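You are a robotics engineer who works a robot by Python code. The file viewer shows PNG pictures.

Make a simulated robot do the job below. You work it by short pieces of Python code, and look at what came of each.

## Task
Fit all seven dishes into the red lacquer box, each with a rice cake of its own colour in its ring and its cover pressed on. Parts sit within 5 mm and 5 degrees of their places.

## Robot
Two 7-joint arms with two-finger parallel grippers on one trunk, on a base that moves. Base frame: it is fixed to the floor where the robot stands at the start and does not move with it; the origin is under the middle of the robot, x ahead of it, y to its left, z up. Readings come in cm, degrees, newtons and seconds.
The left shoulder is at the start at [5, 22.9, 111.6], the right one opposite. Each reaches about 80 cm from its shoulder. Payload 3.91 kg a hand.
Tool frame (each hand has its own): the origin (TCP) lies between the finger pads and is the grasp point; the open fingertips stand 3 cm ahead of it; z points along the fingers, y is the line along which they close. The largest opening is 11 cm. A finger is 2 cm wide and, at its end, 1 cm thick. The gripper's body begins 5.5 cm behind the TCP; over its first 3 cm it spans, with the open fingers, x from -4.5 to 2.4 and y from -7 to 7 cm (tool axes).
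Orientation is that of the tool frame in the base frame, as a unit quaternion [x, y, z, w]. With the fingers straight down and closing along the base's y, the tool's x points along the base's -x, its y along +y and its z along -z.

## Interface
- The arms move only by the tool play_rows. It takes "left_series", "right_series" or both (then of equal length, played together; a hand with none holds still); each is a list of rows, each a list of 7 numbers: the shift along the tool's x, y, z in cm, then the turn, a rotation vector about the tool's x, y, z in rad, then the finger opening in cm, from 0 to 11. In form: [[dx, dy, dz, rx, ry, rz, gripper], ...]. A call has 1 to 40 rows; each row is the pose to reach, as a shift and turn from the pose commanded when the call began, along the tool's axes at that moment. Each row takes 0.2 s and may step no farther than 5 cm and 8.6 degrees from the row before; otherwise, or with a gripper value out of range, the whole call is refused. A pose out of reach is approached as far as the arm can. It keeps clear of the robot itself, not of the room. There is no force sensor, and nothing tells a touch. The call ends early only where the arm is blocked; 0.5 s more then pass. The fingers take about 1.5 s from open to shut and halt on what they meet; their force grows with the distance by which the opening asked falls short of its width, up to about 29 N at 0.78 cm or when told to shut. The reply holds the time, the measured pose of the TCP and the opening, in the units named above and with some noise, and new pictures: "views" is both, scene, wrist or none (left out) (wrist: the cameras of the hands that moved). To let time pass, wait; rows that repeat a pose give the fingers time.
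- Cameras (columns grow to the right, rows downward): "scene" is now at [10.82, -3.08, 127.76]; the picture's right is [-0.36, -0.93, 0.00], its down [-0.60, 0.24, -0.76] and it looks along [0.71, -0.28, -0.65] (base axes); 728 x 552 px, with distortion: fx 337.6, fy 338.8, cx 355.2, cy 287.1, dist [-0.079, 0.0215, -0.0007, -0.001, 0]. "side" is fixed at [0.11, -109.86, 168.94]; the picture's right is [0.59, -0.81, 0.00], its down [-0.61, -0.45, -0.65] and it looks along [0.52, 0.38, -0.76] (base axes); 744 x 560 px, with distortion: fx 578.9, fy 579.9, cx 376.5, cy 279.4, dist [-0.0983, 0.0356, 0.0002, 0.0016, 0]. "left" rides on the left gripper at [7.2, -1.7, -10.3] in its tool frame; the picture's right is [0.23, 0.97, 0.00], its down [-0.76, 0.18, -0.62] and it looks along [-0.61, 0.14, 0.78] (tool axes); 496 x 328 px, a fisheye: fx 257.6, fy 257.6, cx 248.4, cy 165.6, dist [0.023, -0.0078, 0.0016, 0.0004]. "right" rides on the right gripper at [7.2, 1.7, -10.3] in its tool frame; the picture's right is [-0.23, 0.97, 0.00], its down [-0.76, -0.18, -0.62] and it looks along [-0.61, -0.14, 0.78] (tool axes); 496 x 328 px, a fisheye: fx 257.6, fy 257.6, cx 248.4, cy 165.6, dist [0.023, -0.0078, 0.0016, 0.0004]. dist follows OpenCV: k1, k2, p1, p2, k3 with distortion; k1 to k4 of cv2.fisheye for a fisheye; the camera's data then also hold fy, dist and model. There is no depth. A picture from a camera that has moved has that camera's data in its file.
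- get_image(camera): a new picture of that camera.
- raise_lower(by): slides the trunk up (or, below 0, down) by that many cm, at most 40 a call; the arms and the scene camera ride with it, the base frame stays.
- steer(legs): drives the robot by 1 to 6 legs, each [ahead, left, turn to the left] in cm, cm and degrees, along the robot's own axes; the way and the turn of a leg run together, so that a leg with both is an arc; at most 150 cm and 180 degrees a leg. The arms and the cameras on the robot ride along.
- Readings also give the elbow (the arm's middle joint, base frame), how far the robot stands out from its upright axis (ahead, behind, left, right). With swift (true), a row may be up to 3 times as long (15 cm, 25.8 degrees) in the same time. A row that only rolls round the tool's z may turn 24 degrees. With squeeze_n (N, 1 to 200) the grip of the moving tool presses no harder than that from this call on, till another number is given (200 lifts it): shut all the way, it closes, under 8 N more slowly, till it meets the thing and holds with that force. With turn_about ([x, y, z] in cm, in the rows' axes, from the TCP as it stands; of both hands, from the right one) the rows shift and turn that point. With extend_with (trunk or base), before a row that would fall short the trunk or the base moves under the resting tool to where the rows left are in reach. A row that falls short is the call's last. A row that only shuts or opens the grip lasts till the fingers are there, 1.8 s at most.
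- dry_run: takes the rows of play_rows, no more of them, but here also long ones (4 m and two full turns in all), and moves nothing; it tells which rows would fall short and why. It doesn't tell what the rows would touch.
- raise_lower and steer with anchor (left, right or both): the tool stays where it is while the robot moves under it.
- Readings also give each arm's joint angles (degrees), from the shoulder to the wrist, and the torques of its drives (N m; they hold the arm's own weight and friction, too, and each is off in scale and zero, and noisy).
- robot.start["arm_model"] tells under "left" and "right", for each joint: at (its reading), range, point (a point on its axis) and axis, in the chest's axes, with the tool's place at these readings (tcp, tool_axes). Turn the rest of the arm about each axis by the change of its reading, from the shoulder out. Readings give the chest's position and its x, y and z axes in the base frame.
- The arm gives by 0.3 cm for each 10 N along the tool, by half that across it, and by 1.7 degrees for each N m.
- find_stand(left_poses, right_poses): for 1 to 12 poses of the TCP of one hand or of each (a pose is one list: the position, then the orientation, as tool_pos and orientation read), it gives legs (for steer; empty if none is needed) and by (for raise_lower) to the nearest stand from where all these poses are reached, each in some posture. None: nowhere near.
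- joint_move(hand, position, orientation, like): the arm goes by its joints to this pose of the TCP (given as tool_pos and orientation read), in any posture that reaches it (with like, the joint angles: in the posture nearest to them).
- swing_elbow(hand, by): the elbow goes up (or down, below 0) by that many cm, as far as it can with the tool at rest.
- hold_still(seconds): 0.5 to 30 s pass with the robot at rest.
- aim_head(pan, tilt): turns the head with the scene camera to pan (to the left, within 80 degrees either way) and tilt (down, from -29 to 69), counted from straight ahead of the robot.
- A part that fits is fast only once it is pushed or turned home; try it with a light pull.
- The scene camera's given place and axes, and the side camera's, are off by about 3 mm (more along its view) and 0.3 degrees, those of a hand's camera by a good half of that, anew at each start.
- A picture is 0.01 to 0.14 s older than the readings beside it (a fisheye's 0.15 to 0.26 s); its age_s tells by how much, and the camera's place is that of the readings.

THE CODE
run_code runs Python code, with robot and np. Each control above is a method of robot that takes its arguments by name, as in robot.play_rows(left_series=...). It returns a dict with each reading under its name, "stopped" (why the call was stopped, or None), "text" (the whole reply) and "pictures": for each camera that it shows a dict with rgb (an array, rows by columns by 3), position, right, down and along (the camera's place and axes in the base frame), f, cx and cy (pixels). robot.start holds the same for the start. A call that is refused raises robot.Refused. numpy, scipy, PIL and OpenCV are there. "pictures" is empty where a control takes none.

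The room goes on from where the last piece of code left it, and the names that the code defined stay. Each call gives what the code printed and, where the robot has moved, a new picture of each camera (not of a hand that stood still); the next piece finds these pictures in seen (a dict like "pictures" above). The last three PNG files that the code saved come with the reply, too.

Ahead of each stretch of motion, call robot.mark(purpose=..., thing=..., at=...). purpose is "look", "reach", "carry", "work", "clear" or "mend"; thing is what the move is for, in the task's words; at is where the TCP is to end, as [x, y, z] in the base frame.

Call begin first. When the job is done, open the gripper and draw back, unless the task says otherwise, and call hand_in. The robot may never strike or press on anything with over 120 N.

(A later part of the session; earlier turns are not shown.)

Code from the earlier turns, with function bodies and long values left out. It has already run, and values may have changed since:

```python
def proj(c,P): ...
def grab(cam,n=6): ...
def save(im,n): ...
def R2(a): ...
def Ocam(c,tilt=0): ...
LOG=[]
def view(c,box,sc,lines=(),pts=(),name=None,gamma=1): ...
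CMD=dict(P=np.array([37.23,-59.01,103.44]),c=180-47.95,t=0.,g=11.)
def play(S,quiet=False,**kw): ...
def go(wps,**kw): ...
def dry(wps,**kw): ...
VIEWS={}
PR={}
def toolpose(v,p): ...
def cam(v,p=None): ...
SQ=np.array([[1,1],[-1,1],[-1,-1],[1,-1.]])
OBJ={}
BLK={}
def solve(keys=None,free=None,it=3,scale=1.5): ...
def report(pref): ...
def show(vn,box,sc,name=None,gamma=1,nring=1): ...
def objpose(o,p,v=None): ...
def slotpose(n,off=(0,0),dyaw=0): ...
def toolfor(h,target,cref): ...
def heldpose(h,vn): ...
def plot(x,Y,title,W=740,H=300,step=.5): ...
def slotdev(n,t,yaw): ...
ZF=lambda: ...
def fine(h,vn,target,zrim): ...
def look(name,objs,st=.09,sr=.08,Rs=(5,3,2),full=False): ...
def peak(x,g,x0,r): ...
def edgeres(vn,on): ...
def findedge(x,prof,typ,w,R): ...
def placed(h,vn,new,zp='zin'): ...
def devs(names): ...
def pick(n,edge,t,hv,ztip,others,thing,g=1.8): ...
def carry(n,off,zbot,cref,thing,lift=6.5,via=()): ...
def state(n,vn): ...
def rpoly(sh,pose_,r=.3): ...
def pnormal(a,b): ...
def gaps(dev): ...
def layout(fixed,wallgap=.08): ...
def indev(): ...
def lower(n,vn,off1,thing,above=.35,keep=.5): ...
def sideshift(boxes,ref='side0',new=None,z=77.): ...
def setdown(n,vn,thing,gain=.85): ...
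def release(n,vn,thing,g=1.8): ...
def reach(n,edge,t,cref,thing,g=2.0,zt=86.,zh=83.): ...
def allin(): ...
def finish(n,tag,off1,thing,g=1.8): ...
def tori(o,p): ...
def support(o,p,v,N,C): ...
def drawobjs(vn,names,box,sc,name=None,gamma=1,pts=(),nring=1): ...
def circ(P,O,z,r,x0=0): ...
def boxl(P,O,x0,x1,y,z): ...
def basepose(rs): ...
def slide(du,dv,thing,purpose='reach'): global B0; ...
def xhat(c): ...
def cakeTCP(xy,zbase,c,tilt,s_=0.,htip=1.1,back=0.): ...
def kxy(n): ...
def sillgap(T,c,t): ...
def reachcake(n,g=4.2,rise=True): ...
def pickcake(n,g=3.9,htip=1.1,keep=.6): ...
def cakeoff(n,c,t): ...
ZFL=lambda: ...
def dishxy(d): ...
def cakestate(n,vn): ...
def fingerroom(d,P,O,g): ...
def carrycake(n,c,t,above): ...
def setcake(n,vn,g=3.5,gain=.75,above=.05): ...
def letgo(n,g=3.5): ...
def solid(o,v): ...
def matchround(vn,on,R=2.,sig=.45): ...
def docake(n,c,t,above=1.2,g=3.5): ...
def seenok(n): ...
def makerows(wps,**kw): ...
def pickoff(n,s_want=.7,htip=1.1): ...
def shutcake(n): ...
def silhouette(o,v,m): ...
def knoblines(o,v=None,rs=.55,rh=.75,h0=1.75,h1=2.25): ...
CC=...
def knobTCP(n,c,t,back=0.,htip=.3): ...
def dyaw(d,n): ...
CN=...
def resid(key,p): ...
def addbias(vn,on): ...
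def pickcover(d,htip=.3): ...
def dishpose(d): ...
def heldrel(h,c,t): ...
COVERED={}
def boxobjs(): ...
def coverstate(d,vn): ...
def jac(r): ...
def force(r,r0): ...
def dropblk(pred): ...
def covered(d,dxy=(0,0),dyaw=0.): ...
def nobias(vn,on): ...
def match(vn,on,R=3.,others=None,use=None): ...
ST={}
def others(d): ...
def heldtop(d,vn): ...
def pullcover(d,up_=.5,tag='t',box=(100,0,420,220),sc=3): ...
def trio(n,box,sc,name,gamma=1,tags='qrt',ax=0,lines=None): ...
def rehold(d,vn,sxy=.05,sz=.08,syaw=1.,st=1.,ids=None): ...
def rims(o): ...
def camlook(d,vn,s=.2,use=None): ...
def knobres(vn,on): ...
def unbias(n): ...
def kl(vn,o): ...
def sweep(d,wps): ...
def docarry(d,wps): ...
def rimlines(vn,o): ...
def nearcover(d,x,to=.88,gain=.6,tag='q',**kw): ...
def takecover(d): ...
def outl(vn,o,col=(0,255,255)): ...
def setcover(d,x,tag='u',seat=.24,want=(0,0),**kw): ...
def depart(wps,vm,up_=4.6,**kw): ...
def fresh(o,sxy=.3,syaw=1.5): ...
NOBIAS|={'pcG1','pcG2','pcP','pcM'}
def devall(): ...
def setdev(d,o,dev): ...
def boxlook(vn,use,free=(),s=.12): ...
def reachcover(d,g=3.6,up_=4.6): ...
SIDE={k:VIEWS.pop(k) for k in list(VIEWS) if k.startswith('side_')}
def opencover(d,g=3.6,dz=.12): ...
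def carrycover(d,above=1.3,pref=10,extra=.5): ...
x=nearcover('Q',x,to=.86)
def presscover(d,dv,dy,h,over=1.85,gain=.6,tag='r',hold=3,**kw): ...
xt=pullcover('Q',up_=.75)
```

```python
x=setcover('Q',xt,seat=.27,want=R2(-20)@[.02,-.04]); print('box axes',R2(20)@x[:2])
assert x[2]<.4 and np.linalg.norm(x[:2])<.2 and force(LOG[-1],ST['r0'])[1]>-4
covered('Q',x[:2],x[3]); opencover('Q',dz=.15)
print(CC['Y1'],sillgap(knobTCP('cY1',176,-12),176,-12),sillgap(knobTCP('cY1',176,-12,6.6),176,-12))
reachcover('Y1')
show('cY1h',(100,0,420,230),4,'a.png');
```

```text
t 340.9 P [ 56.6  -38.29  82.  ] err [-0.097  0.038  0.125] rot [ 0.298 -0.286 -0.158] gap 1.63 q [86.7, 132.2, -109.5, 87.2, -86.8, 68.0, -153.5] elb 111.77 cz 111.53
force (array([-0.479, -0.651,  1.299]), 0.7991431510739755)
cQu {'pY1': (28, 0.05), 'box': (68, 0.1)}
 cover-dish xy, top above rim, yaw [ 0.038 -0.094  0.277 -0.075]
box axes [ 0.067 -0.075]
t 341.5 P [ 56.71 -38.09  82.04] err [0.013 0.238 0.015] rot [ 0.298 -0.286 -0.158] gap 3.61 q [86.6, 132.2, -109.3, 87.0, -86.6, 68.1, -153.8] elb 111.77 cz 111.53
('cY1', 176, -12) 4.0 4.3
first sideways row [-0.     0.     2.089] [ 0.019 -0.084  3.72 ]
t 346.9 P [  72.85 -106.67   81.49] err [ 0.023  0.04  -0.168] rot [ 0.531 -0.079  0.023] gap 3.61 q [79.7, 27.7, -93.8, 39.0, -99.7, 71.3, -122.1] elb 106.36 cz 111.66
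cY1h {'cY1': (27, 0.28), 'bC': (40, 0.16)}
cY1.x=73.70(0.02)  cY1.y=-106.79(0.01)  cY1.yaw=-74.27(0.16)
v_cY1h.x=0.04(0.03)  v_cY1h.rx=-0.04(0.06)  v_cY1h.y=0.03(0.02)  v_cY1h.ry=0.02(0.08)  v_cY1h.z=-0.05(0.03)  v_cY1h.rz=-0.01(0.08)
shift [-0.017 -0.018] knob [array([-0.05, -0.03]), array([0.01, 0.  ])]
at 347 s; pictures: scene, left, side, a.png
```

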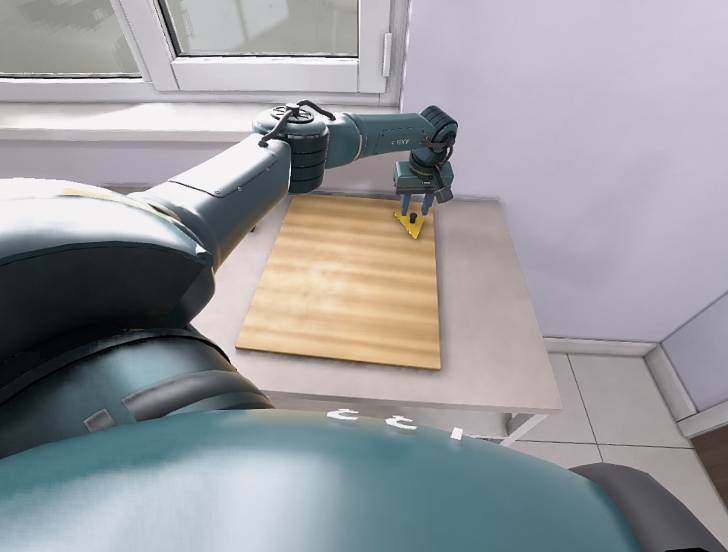

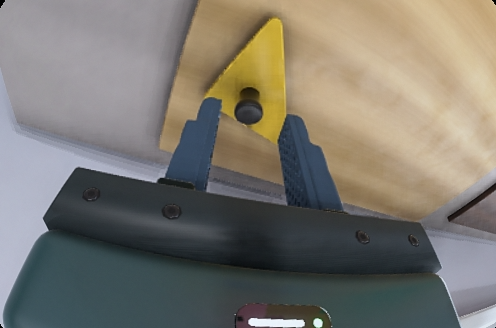

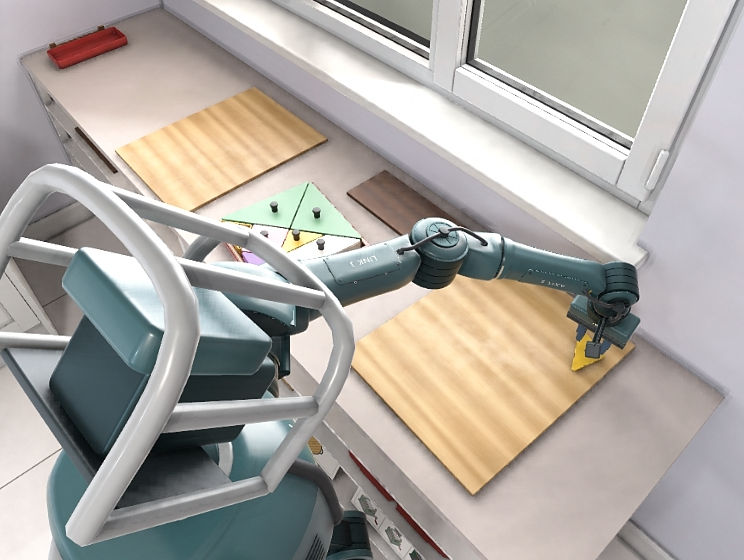

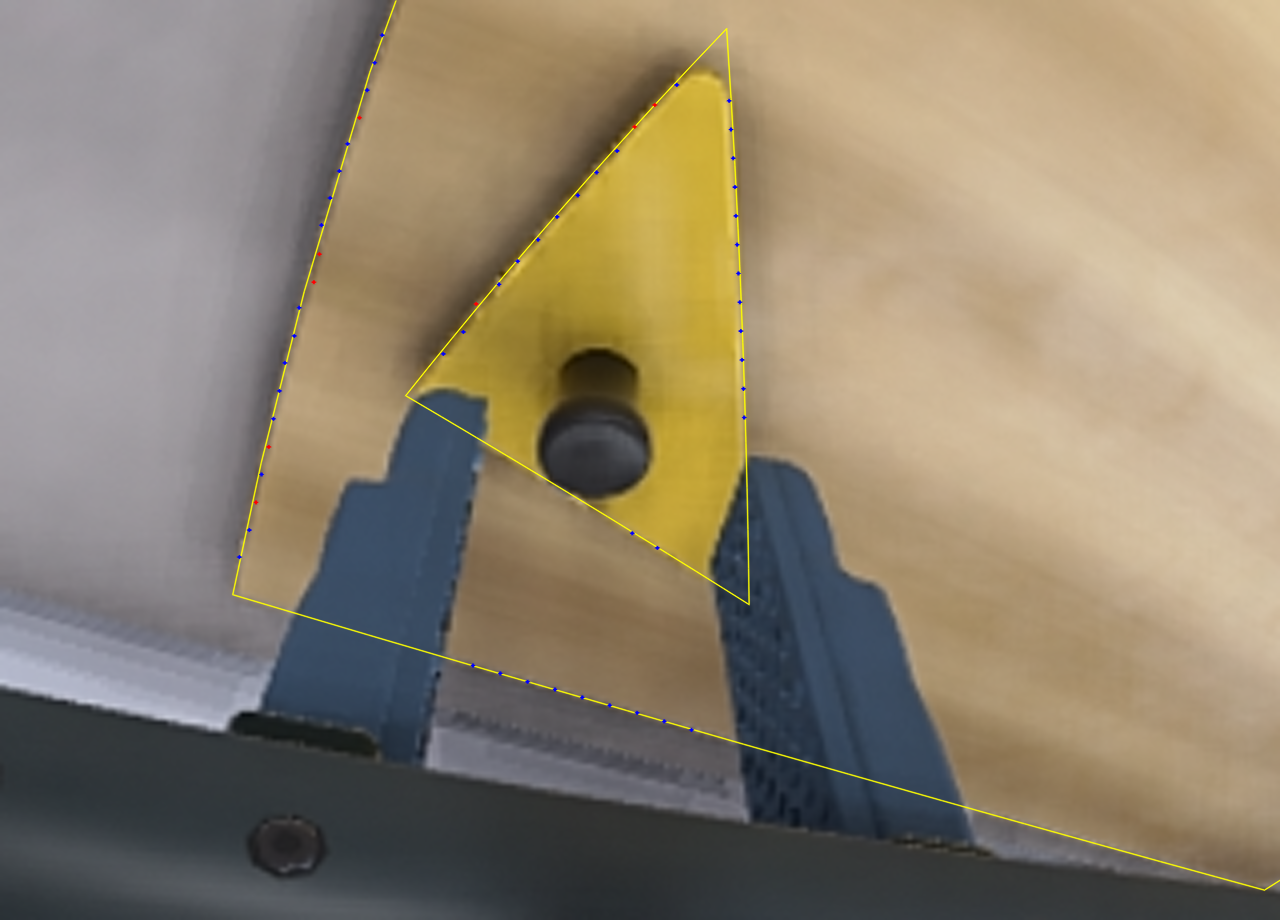

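```python
wps=takecover('Y1')
```

```text
t 348.1 P [  73.29 -106.7    78.87] err [-0.048  0.103 -0.302] rot [ 0.531 -0.079  0.023] gap 3.61 q [76.9, 23.9, -93.4, 30.9, -99.1, 68.3, -126.1] elb 104.87 cz 111.66
t 349.1 P [  73.3  -106.73   78.9 ] err [-0.038  0.073 -0.272] rot [ 0.531 -0.079  0.023] gap 1.61 q [77.0, 24.0, -93.4, 31.1, -99.1, 68.4, -125.9] elb 105.27 cz 111.66
cY1g {'cY1c': (25, 0.23), 'bC': (33, 0.17)}
cY1g cY1c {1: (13, 0.05), 2: (12, -0.01)}
cY1.x=73.70(0.02)  cY1.y=-106.79(0.01)  cY1.yaw=-74.27(0.16)
cY1c.x=73.64(0.06)  cY1c.y=-106.78(0.03)  cY1c.yaw=-74.13(0.32)
hcY1.x=0.15(nan)  hcY1.y=0.01(nan)  hcY1.yaw=109.55(nan)  hcY1.z=-3.40(nan)  hcY1.rx=0.45(nan)  hcY1.ry=-12.05(nan)
biased [array([-0.12, -0.01]), array([0.05, 0.01])]
cY1c.x=73.76(0.06)  cY1c.y=-106.77(0.03)  cY1c.yaw=-74.13(0.32)
cY1g cY1c {1: (13, 0.04), 2: (12, -0.03)}
plain [array([ 0.  , -0.01]), array([-0.07,  0.02])]
hcY1.x=0.09(nan)  hcY1.y=-0.00(nan)  hcY1.yaw=109.55(nan)  hcY1.z=-3.40(nan)  hcY1.rx=0.44(nan)  hcY1.ry=-12.05(nan)
mean [array([-0.06, -0.01]), array([-0.01,  0.01])]
[(array([  72.405, -106.738,   83.574]), 176.0, -12, 0), (array([ 66.96 , -80.43 ,  86.807]), np.float64(195.122386387934), -12, 0), (array([ 55.116, -31.45 ,  86.807]), np.float64(230.63538967981145), -12, 0), (array([ 55.116, -31.45 ,  83.207]), np.float64(230.63538967981145), -12, 0)]
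[('pcM', 99, 8.56), ('pcP', np.float64(1.7), 16.32), ('pcG1', 99, 13.72), ('pcG2', 99, 5.41), ('pcY2', np.float64(1.7), 10.25), ('pcQ', np.float64(1.64), 3.58)]
every row is in reach
at 349 s; pictures: scene, left, side, a.png
```

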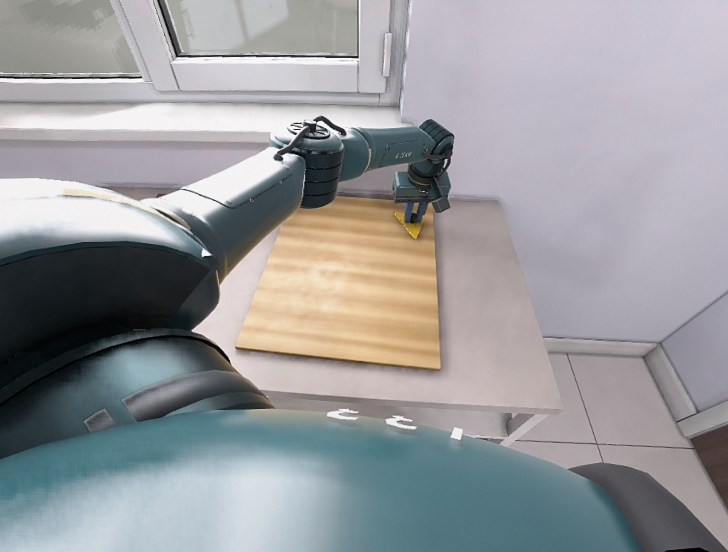

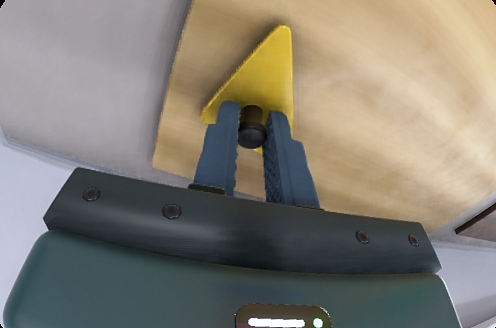

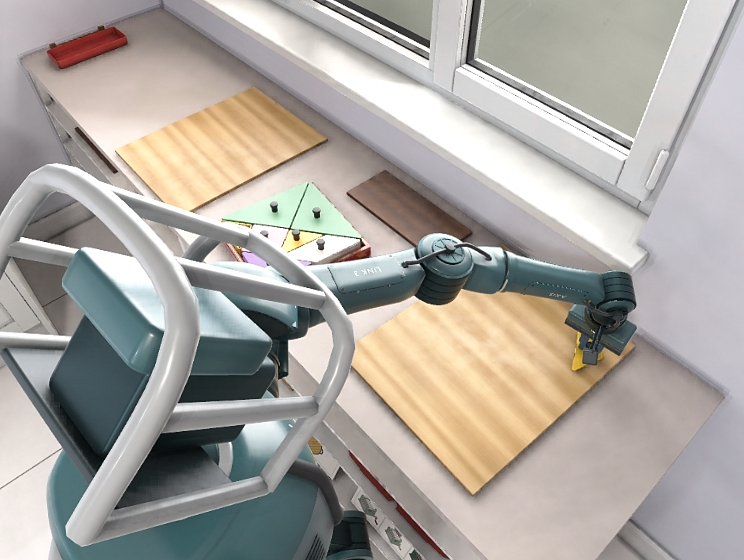

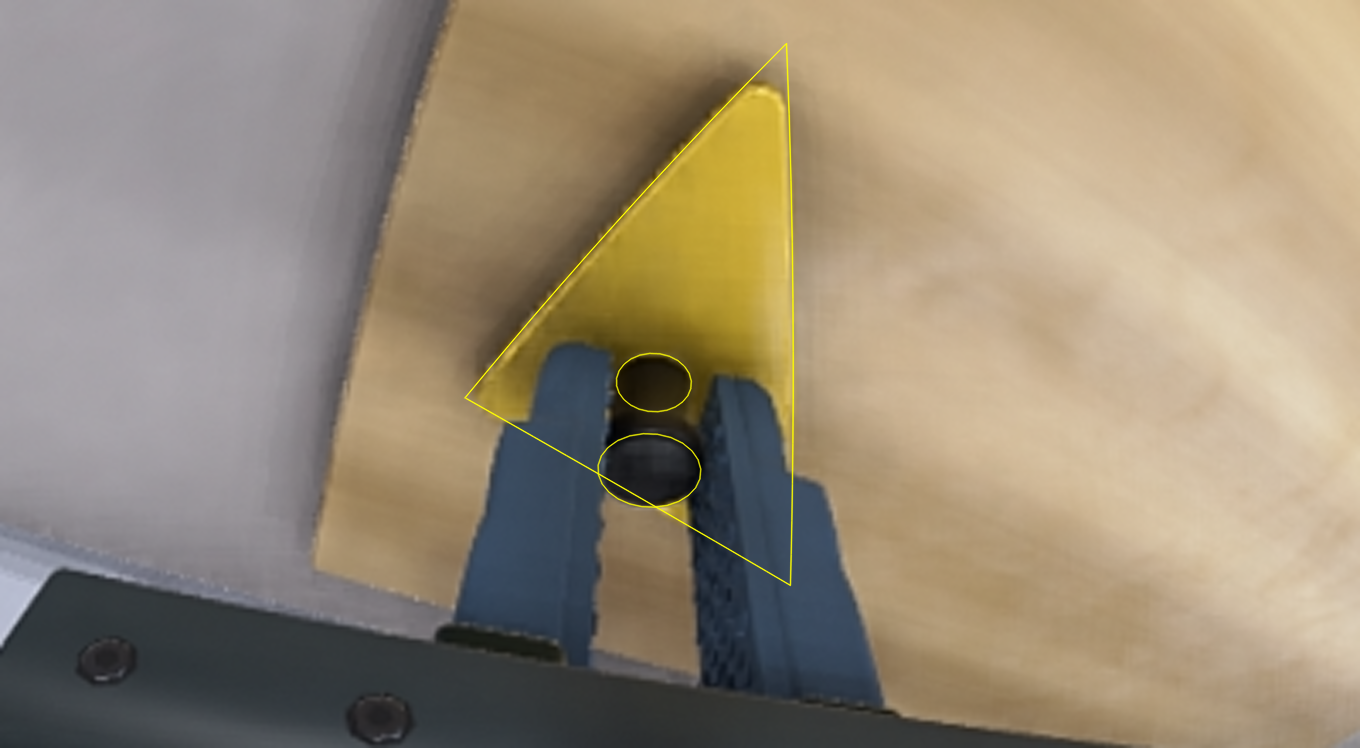

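```python
PR['hcY1.x']=.07
wps=carrycover('Y1',1.4); x=docarry('Y1',wps); dropblk(lambda k:k==('cY1p','pY1')); report(['v_cY1p'])
c=cam('cY1p'); L=rimlines('cY1p','pY1')+kl('cY1p','hcY1')+sum([outl('cY1p',o) for o in COVERED.values()],[])
save(np.concatenate([view(c,(100,0,400,190),4,gamma=.8),view(c,(100,0,400,190),4,gamma=.8,lines=L)]),'a.png')
```

```text
t 355.6 P [ 55.15 -31.34  83.5 ] err [0.044 0.122 0.193] rot [ 0.536 -0.189 -0.219] gap 1.61 q [88.4, 140.0, -108.3, 87.5, -98.0, 62.3, -131.0] elb 111.95 cz 111.7
cY1p {'box': (33, 0.18)}
 cover-dish xy, top above rim, yaw [-0.066  0.197  1.596 -0.236]
cY1p hcY1 {1: (2, 0.79), 2: (15, 0.62)}
knob [array([-0.05, -0.01]), array([-0.01,  0.03])]
cY1p pY1 {2: (12, -1.0)}
v_cY1p.x=-0.12(0.05)  v_cY1p.rx=0.00(0.12)  v_cY1p.y=0.04(0.11)  v_cY1p.ry=0.01(0.12)  v_cY1p.z=-0.00(0.12)  v_cY1p.rz=-0.01(0.11)
at 356 s; pictures: scene, left, side, a.png
```

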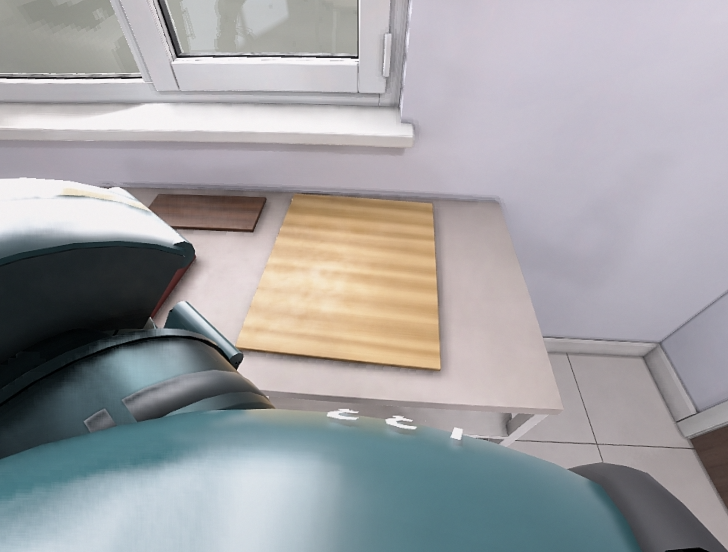

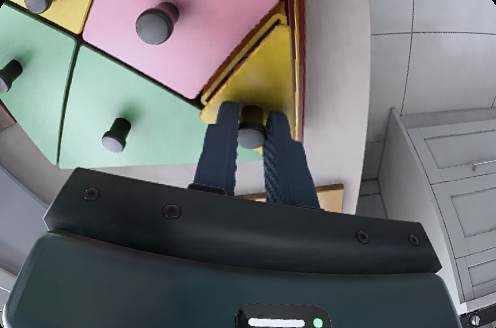

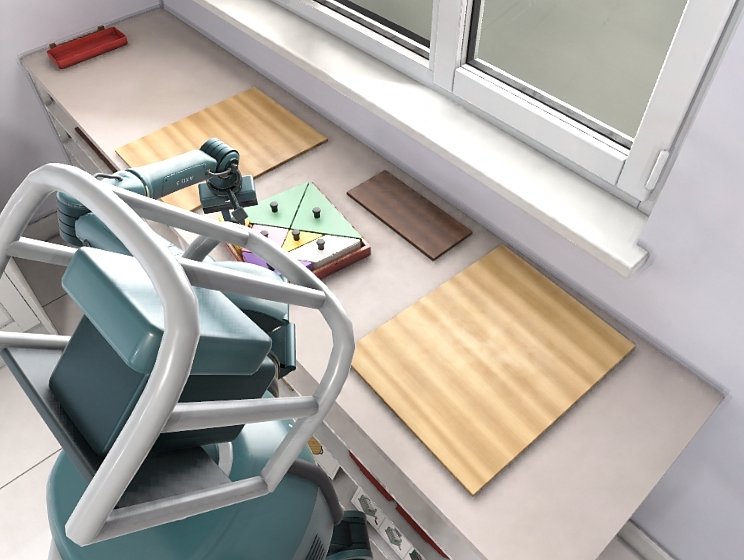

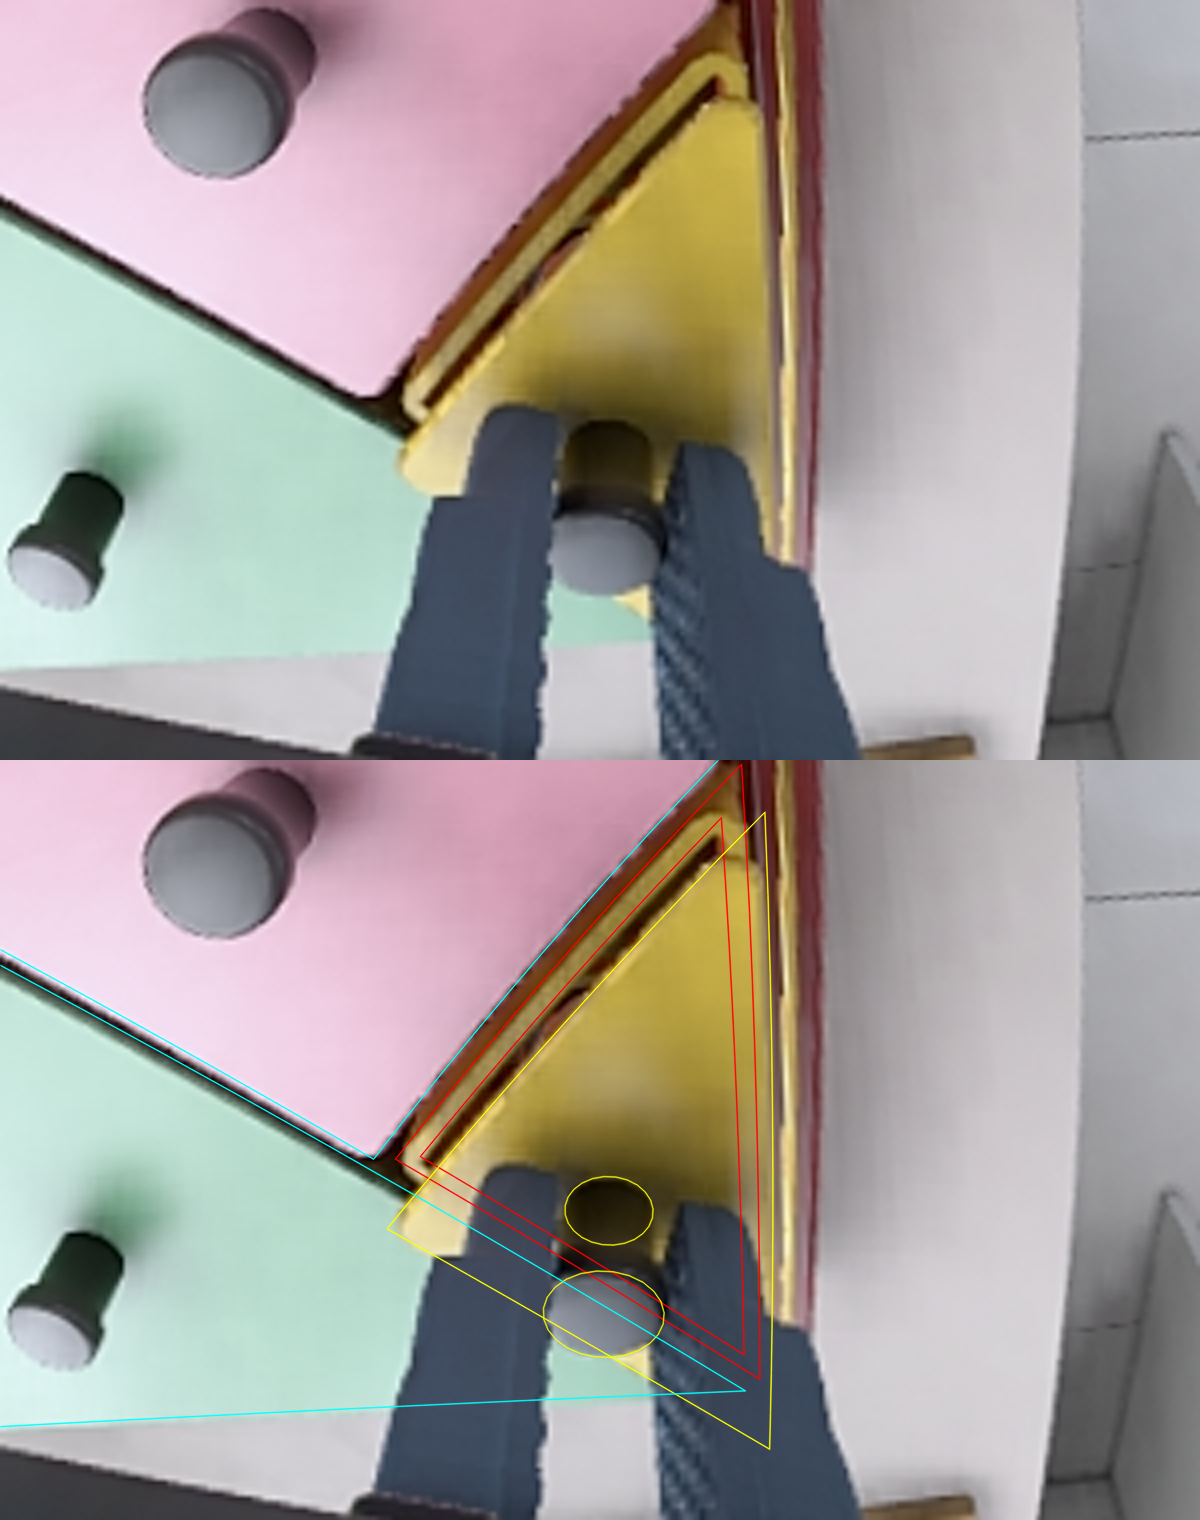

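```python
NOBIAS|={'pcQ','pcY2'}
def repose(vn,use):
    for R in (3,2):
        for on in use: match(vn,on,R)
        solve([k for k in BLK if k[0]==vn and k[1] in use],lambda n:n.startswith('v_'+vn+'.'),2)
    for on in use:
        if (vn,on) in BLK: edgeres(vn,on)
    report(['v_'+vn])
vn='cY1p'; dropblk(lambda k:k==(vn,'hcY1'))
repose(vn,('box','pcQ','pcG2','pY1')); x=heldtop('Y1',vn); print(x, 'knobs Q',knobres(vn,'pcQ'),'G2',knobres(vn,'pcG2'))
c=cam(vn); L=rimlines(vn,'pY1')+kl(vn,'hcY1')+kl(vn,'pcQ')+kl(vn,'pcG2')
view(c,(90,0,320,180),5.8,gamma=.8,lines=L,name='a.png');
```

```text
cY1p box {1: (16, -0.04), 9: (17, 0.31)}
cY1p pcQ {0: (14, -0.05), 1: (15, -1.15), 3: (3, 0.16)}
cY1p pcG2 {0: (16, -0.45), 1: (11, -0.06), 2: (17, -1.43)}
cY1p pY1 {2: (12, -0.12)}
v_cY1p.x=-0.16(0.02)  v_cY1p.rx=0.00(0.11)  v_cY1p.y=-0.01(0.01)  v_cY1p.ry=-0.07(0.10)  v_cY1p.z=-0.07(0.02)  v_cY1p.rz=-0.09(0.07)
[-0.101  0.138  1.53  -0.314] knobs Q [array([ 0.03, -0.02]), array([0.  , 0.02])] G2 [array([-0.05,  0.02]), array([-0.07, -0.04])]
at 356 s; pictures: a.png
```

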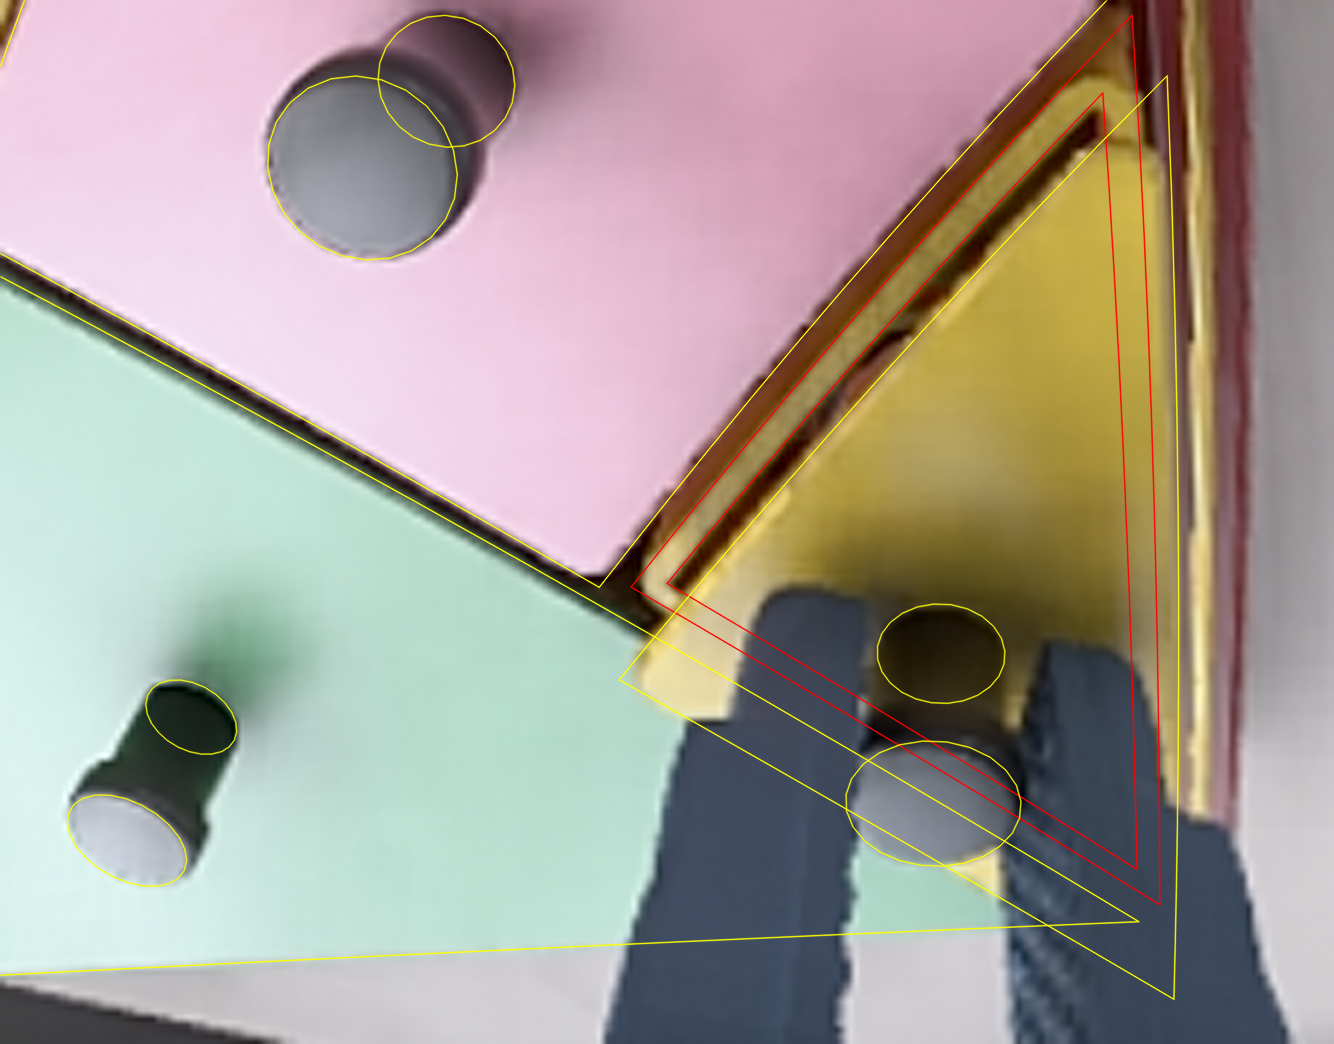

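```python
USE=['box','pcQ','pcG2']
x=nearcover('Y1',x,to=.9,use=USE); vn='cY1q'; print('knobs Q',knobres(vn,'pcQ'),'G2',knobres(vn,'pcG2'),'own',knobres(vn,'hcY1'))
c=cam(vn); L=rimlines(vn,'pY1')+kl(vn,'hcY1')+kl(vn,'pcQ')+kl(vn,'pcG2')
save(np.concatenate([view(c,(180,0,320,160),5,gamma=.8),view(c,(180,0,320,160),5,gamma=.8,lines=L)],1),'a.png')
```

```text
t 356.7 P [ 55.17 -31.44  82.66] err [ 0.003  0.105 -0.017] rot [ 0.194 -0.112  0.011] gap 1.61 q [89.0, 139.5, -109.3, 87.0, -98.0, 61.7, -130.6] elb 111.53 cz 111.7
cY1q {'box': (33, 0.18), 'pcQ': (32, 0.15), 'pcG2': (41, 0.84)}
 cover-dish xy, top above rim, yaw [ 0.055 -0.002  0.917  0.027]
knobs Q [array([0.03, 0.  ]), array([ 0.  , -0.01])] G2 [array([-0.01,  0.05]), array([-0.07, -0.01])] own [array([-0.05, -0.02]), array([0.  , 0.02])]
at 357 s; pictures: scene, left, side, a.png
```

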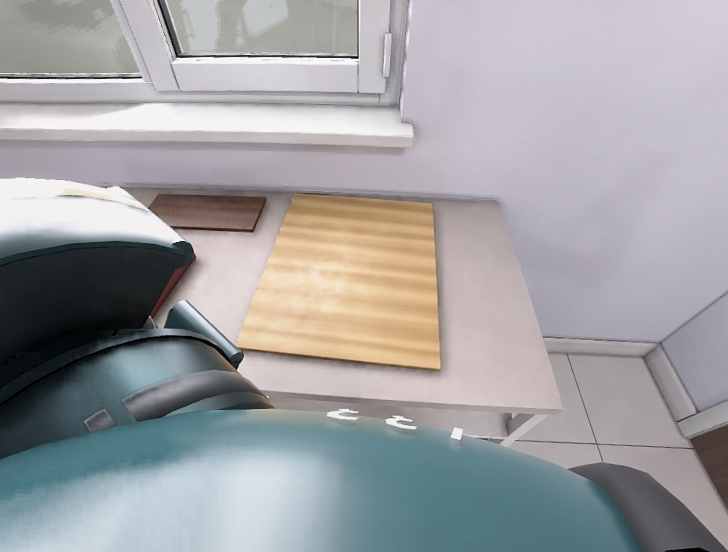

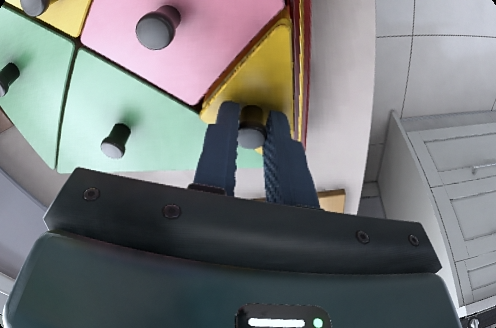

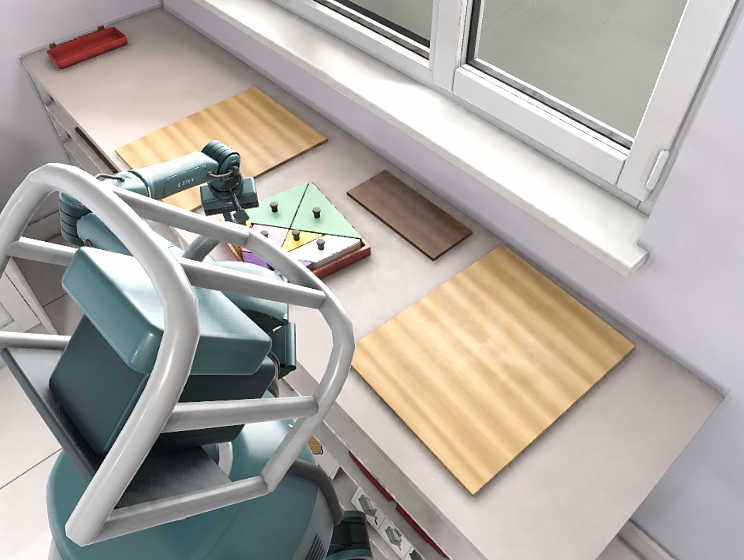

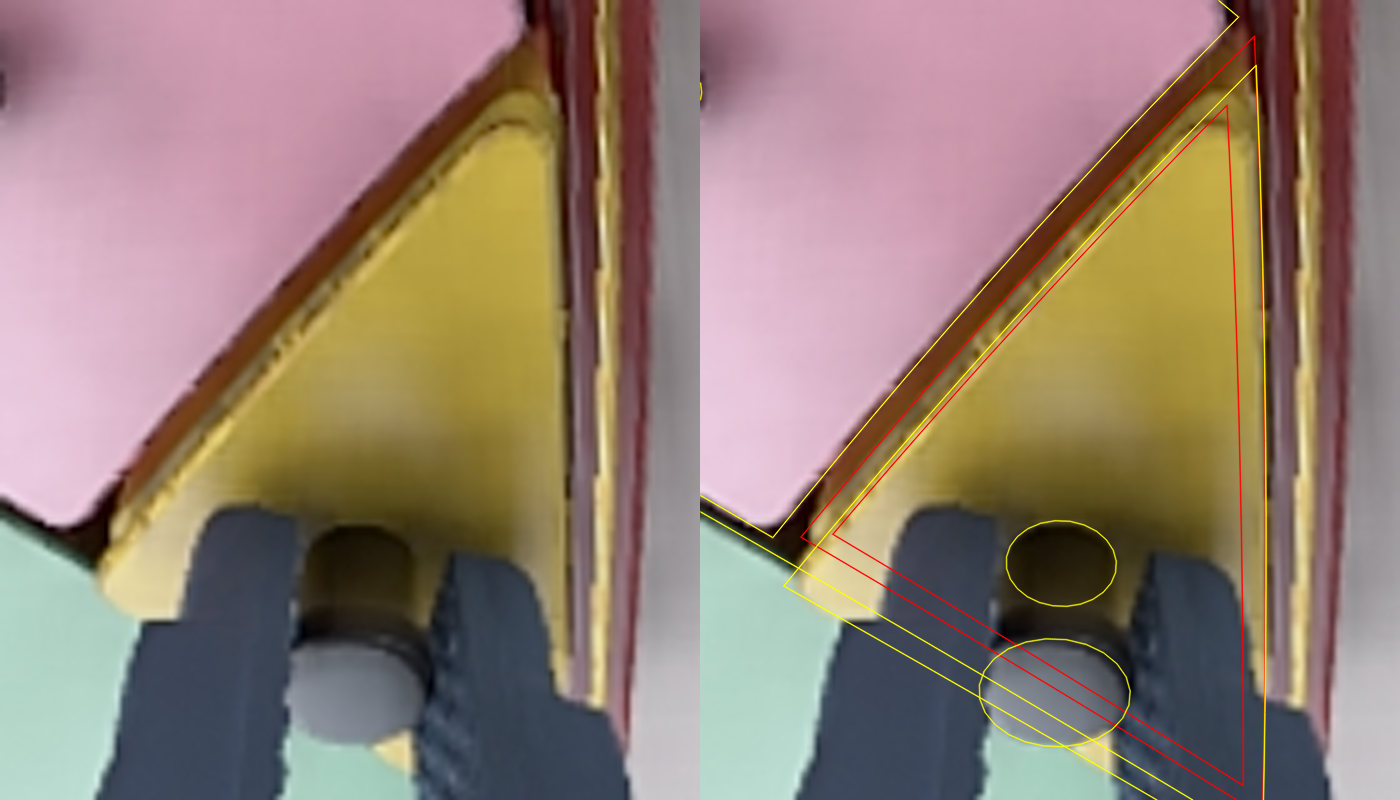

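```python
xr=presscover('Y1',x[:2],x[3],x[2],over=2.0,gain=.6,use=USE); print('knob',knobres('cY1r','hcY1'))
trio('cY1',(180,0,320,160),5,'a.png',.8,tags='qr',ax=1)
```

```text
t 359.2 P [ 55.29 -31.45  82.14] err [0.156 0.094 2.081] rot [ 1.057 -1.103 -0.051] gap 1.61 q [90.2, 139.3, -111.2, 86.3, -99.4, 59.8, -130.2] elb 110.61 cz 111.71
force (array([  2.365,  -1.323, -42.107]), -40.73356778610182)
cY1r {'box': (34, 0.17), 'pcQ': (35, 0.14), 'pcG2': (30, 0.7)}
 cover-dish xy, top above rim, yaw [ 0.063  0.113  0.174 -0.121]
knob [array([-0.1 ,  0.02]), array([0.09, 0.  ])]
at 359 s; pictures: scene, left, side, a.png
```

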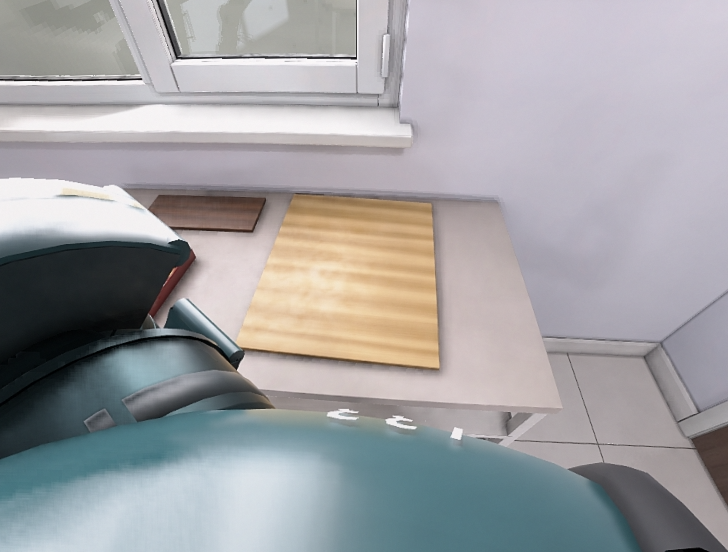

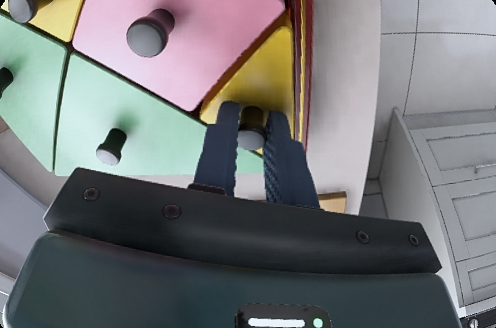

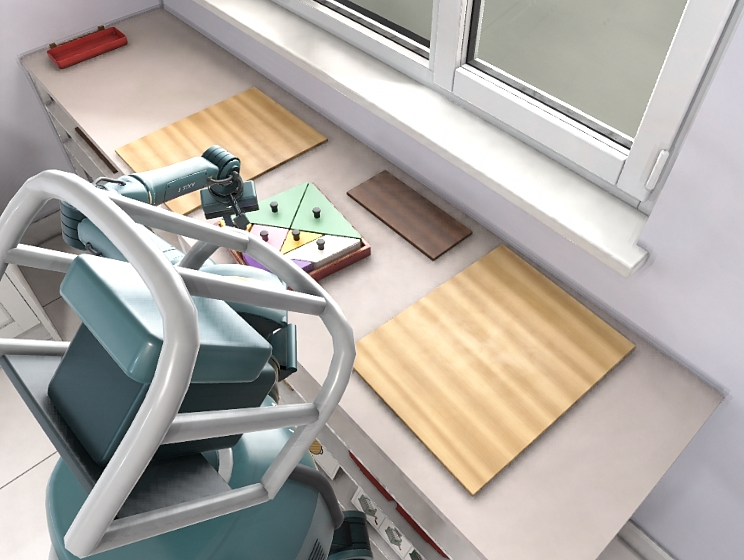

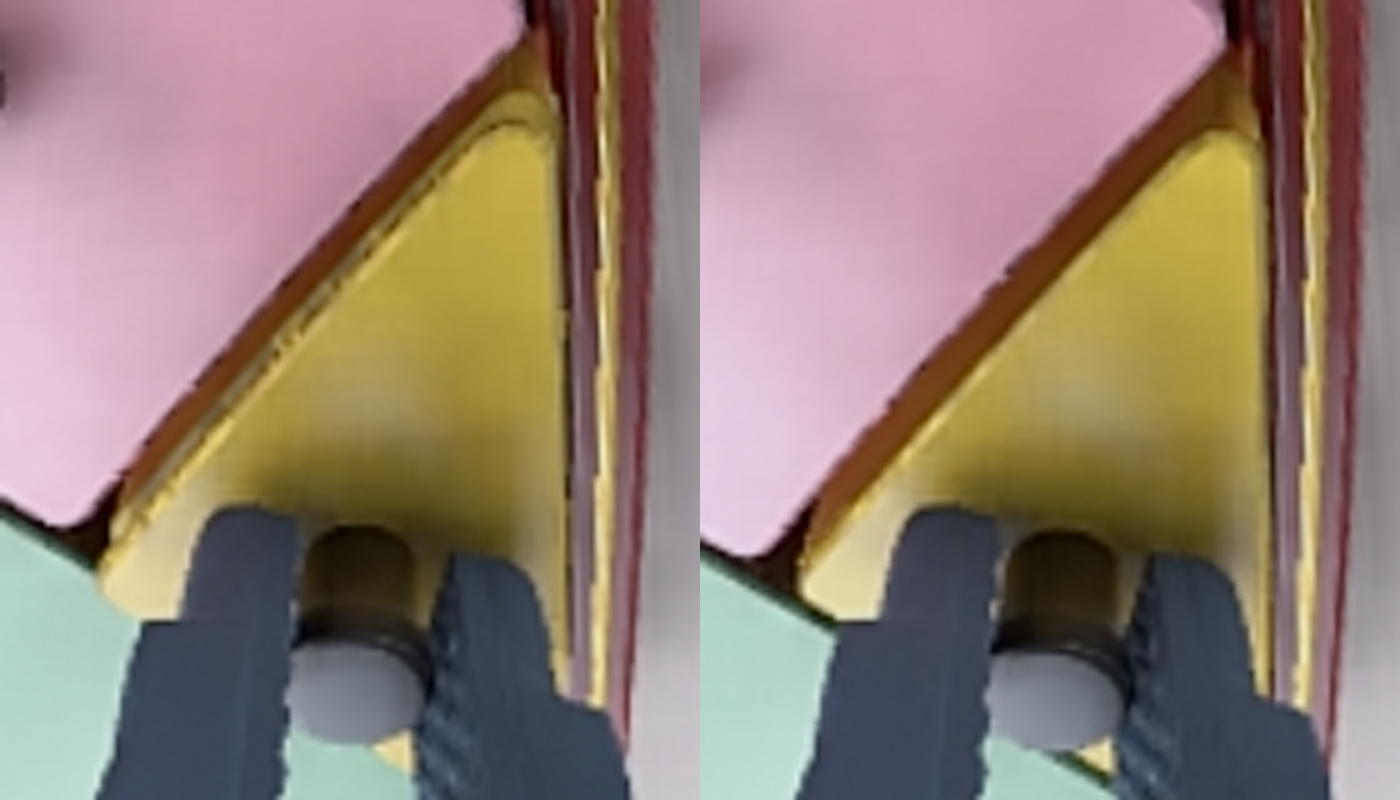

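```python
PR['hcY1.z']+=.09; print('knob',knobres('cY1r','hcY1'),heldtop('Y1','cY1r'))
T=np.r_[CMD['P'][:2],ST['ZS']-.05+.7]
robot.mark(purpose='work',thing=CN['Y1'],at=[float(v) for v in T])
go([(T,CMD['c'],-12,0)],vmax=.5,ease=1.5,soft=2); print('force',force(LOG[-1],ST['r0'])[:2]); xt=camlook('Y1','cY1t',use=USE); print('knob',knobres('cY1t','hcY1'))
trio('cY1',(190,0,320,140),4.6,'a.png',.8,tags='qrt',ax=1)
```

```text
knob [array([-0.05,  0.02]), array([0.02, 0.01])] [ 0.06   0.112  0.263 -0.121]
t 361.1 P [ 55.01 -31.42  82.82] err [-0.124  0.124  0.111] rot [-0.006 -0.459 -0.119] gap 1.6 q [89.3, 140.0, -109.0, 87.2, -98.1, 62.0, -131.0] elb 111.31 cz 111.59
force (array([-1.417,  1.805, -0.675]), -1.1237478430372394)
cY1t {'box': (33, 0.26), 'pcQ': (32, 0.19), 'pcG2': (41, 0.78)}
 cover-dish xy, top above rim, yaw [-0.014  0.049  0.995 -0.188]
knob [array([-0.06,  0.  ]), array([-0.01,  0.01])]
at 361 s; pictures: scene, right, left, side, a.png
```

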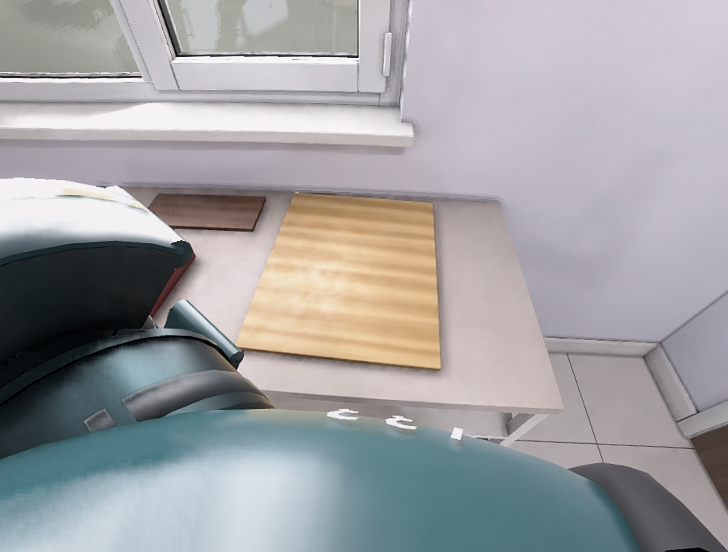

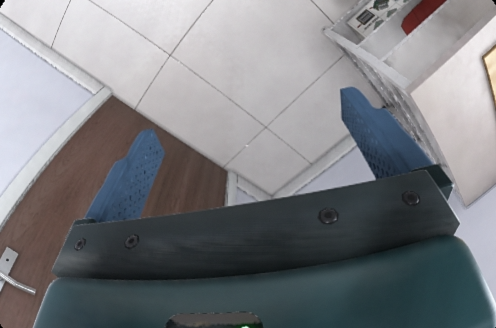

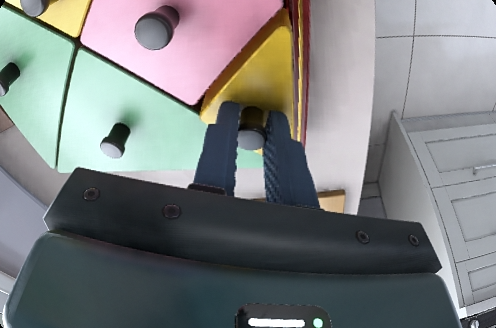

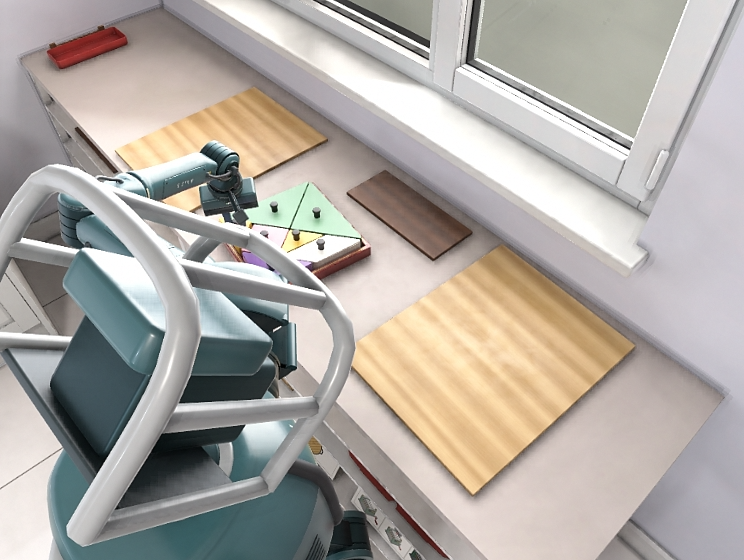

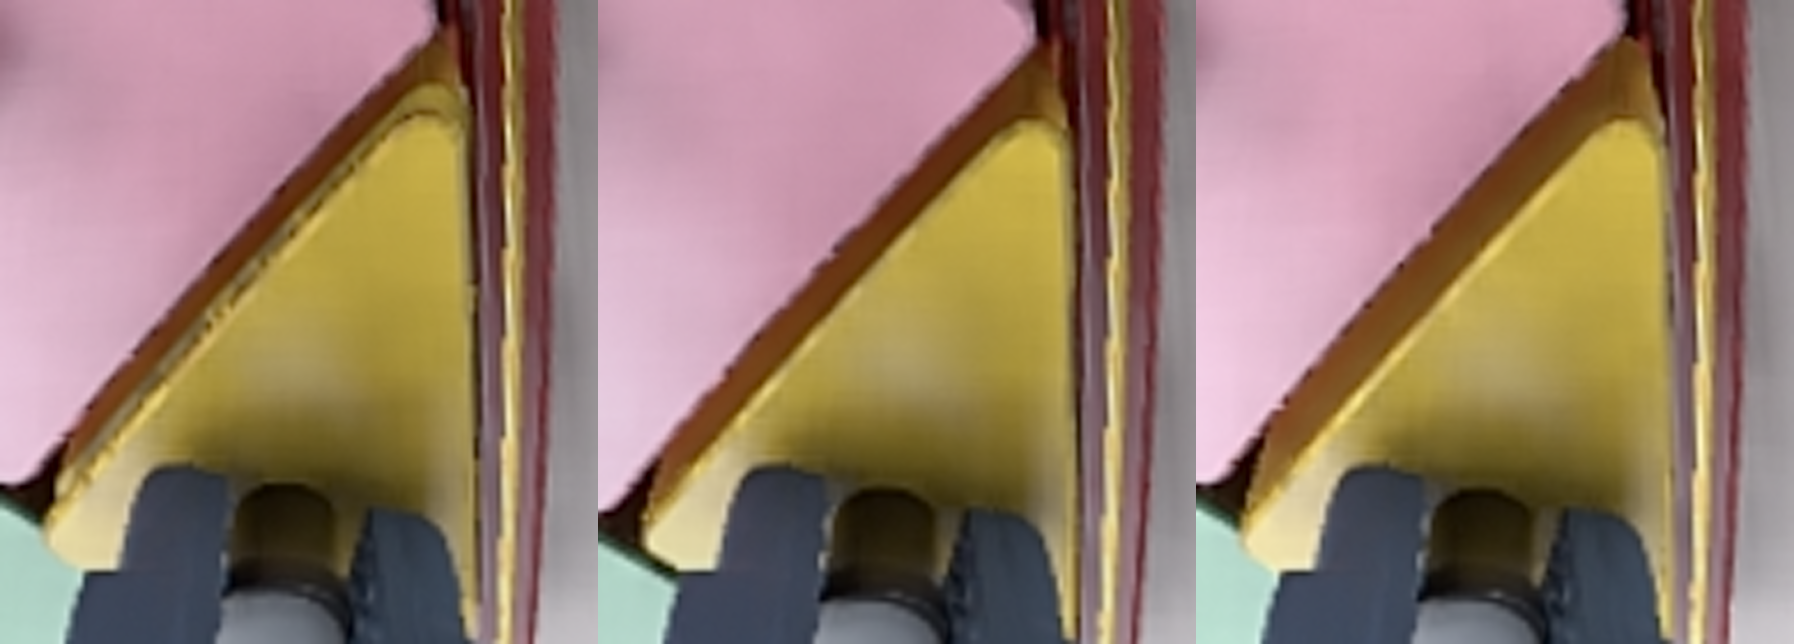

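```python
x=setcover('Y1',xt,seat=.29,want=R2(-20)@[.03,-.07],use=USE); print('box axes',R2(20)@x[:2])
def fakecam(P,c,t):
    v=VIEWS['cY1u']; c0=cam('cY1u'); P0,O0=toolpose(v,PR); O=Ocam(c,t); M=O@O0.T; o=dict(c0)
    o.update(position=P+M@(np.array(c0['position'])-P0),right=M@c0['right'],down=M@c0['down'],along=M@c0['along']); return o
t_,R_=objpose(OBJ['box'],PR); CORN=np.c_[SQ*PR['Ho'],np.zeros(4)]@R_.T+t_
for P,c,t in [((58,-45,100),235,0),((58,-47,100),250,0),((59,-45,100),250,0),((57,-48,99),250,-8),((56,-52,98),250,-12),((57,-50,101),250,-6)]:
    print(P,c,t,np.round(proj(fakecam(np.array(P,float),c,t),CORN)).tolist(),dry([(CMD['P']+[0,0,5],CMD['c'],-12,0),(np.array(P,float),c,t,0)]))
```

```text
t 362.2 P [ 55.09 -31.44  82.16] err [-0.053  0.166  0.156] rot [ 0.254 -0.209 -0.081] gap 1.61 q [89.7, 139.6, -110.1, 86.8, -98.4, 61.3, -130.6] elb 111.02 cz 111.59
force (array([ 0.881,  1.55 , -1.557]), -0.44568951308510474)
cY1u {'box': (34, 0.24), 'pcQ': (35, 0.2), 'pcG2': (38, 1.01)}
 cover-dish xy, top above rim, yaw [-0.016 -0.006  0.459 -0.169]
box axes [-0.013 -0.011]
(58, -45, 100) 235 0 [[163.0, 166.0], [317.0, 162.0], [336.0, -6.0], [126.0, 6.0]] every row is in reach
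(58, -47, 100) 250 0 [[137.0, 155.0], [286.0, 182.0], [345.0, 33.0], [143.0, -11.0]] every row is in reach
(59, -45, 100) 250 0 [[137.0, 144.0], [291.0, 172.0], [353.0, 18.0], [147.0, -28.0]] every row is in reach
(57, -48, 99) 250 -8 [[137.0, 138.0], [285.0, 166.0], [351.0, 21.0], [134.0, -25.0]] every row is in reach
(56, -52, 98) 250 -12 [[141.0, 146.0], [282.0, 172.0], [348.0, 43.0], [133.0, -3.0]] every row is in reach
(57, -50, 101) 250 -6 [[143.0, 146.0], [283.0, 172.0], [343.0, 36.0], [144.0, -6.0]] every row is in reach
at 362 s; pictures: scene, left, side
```

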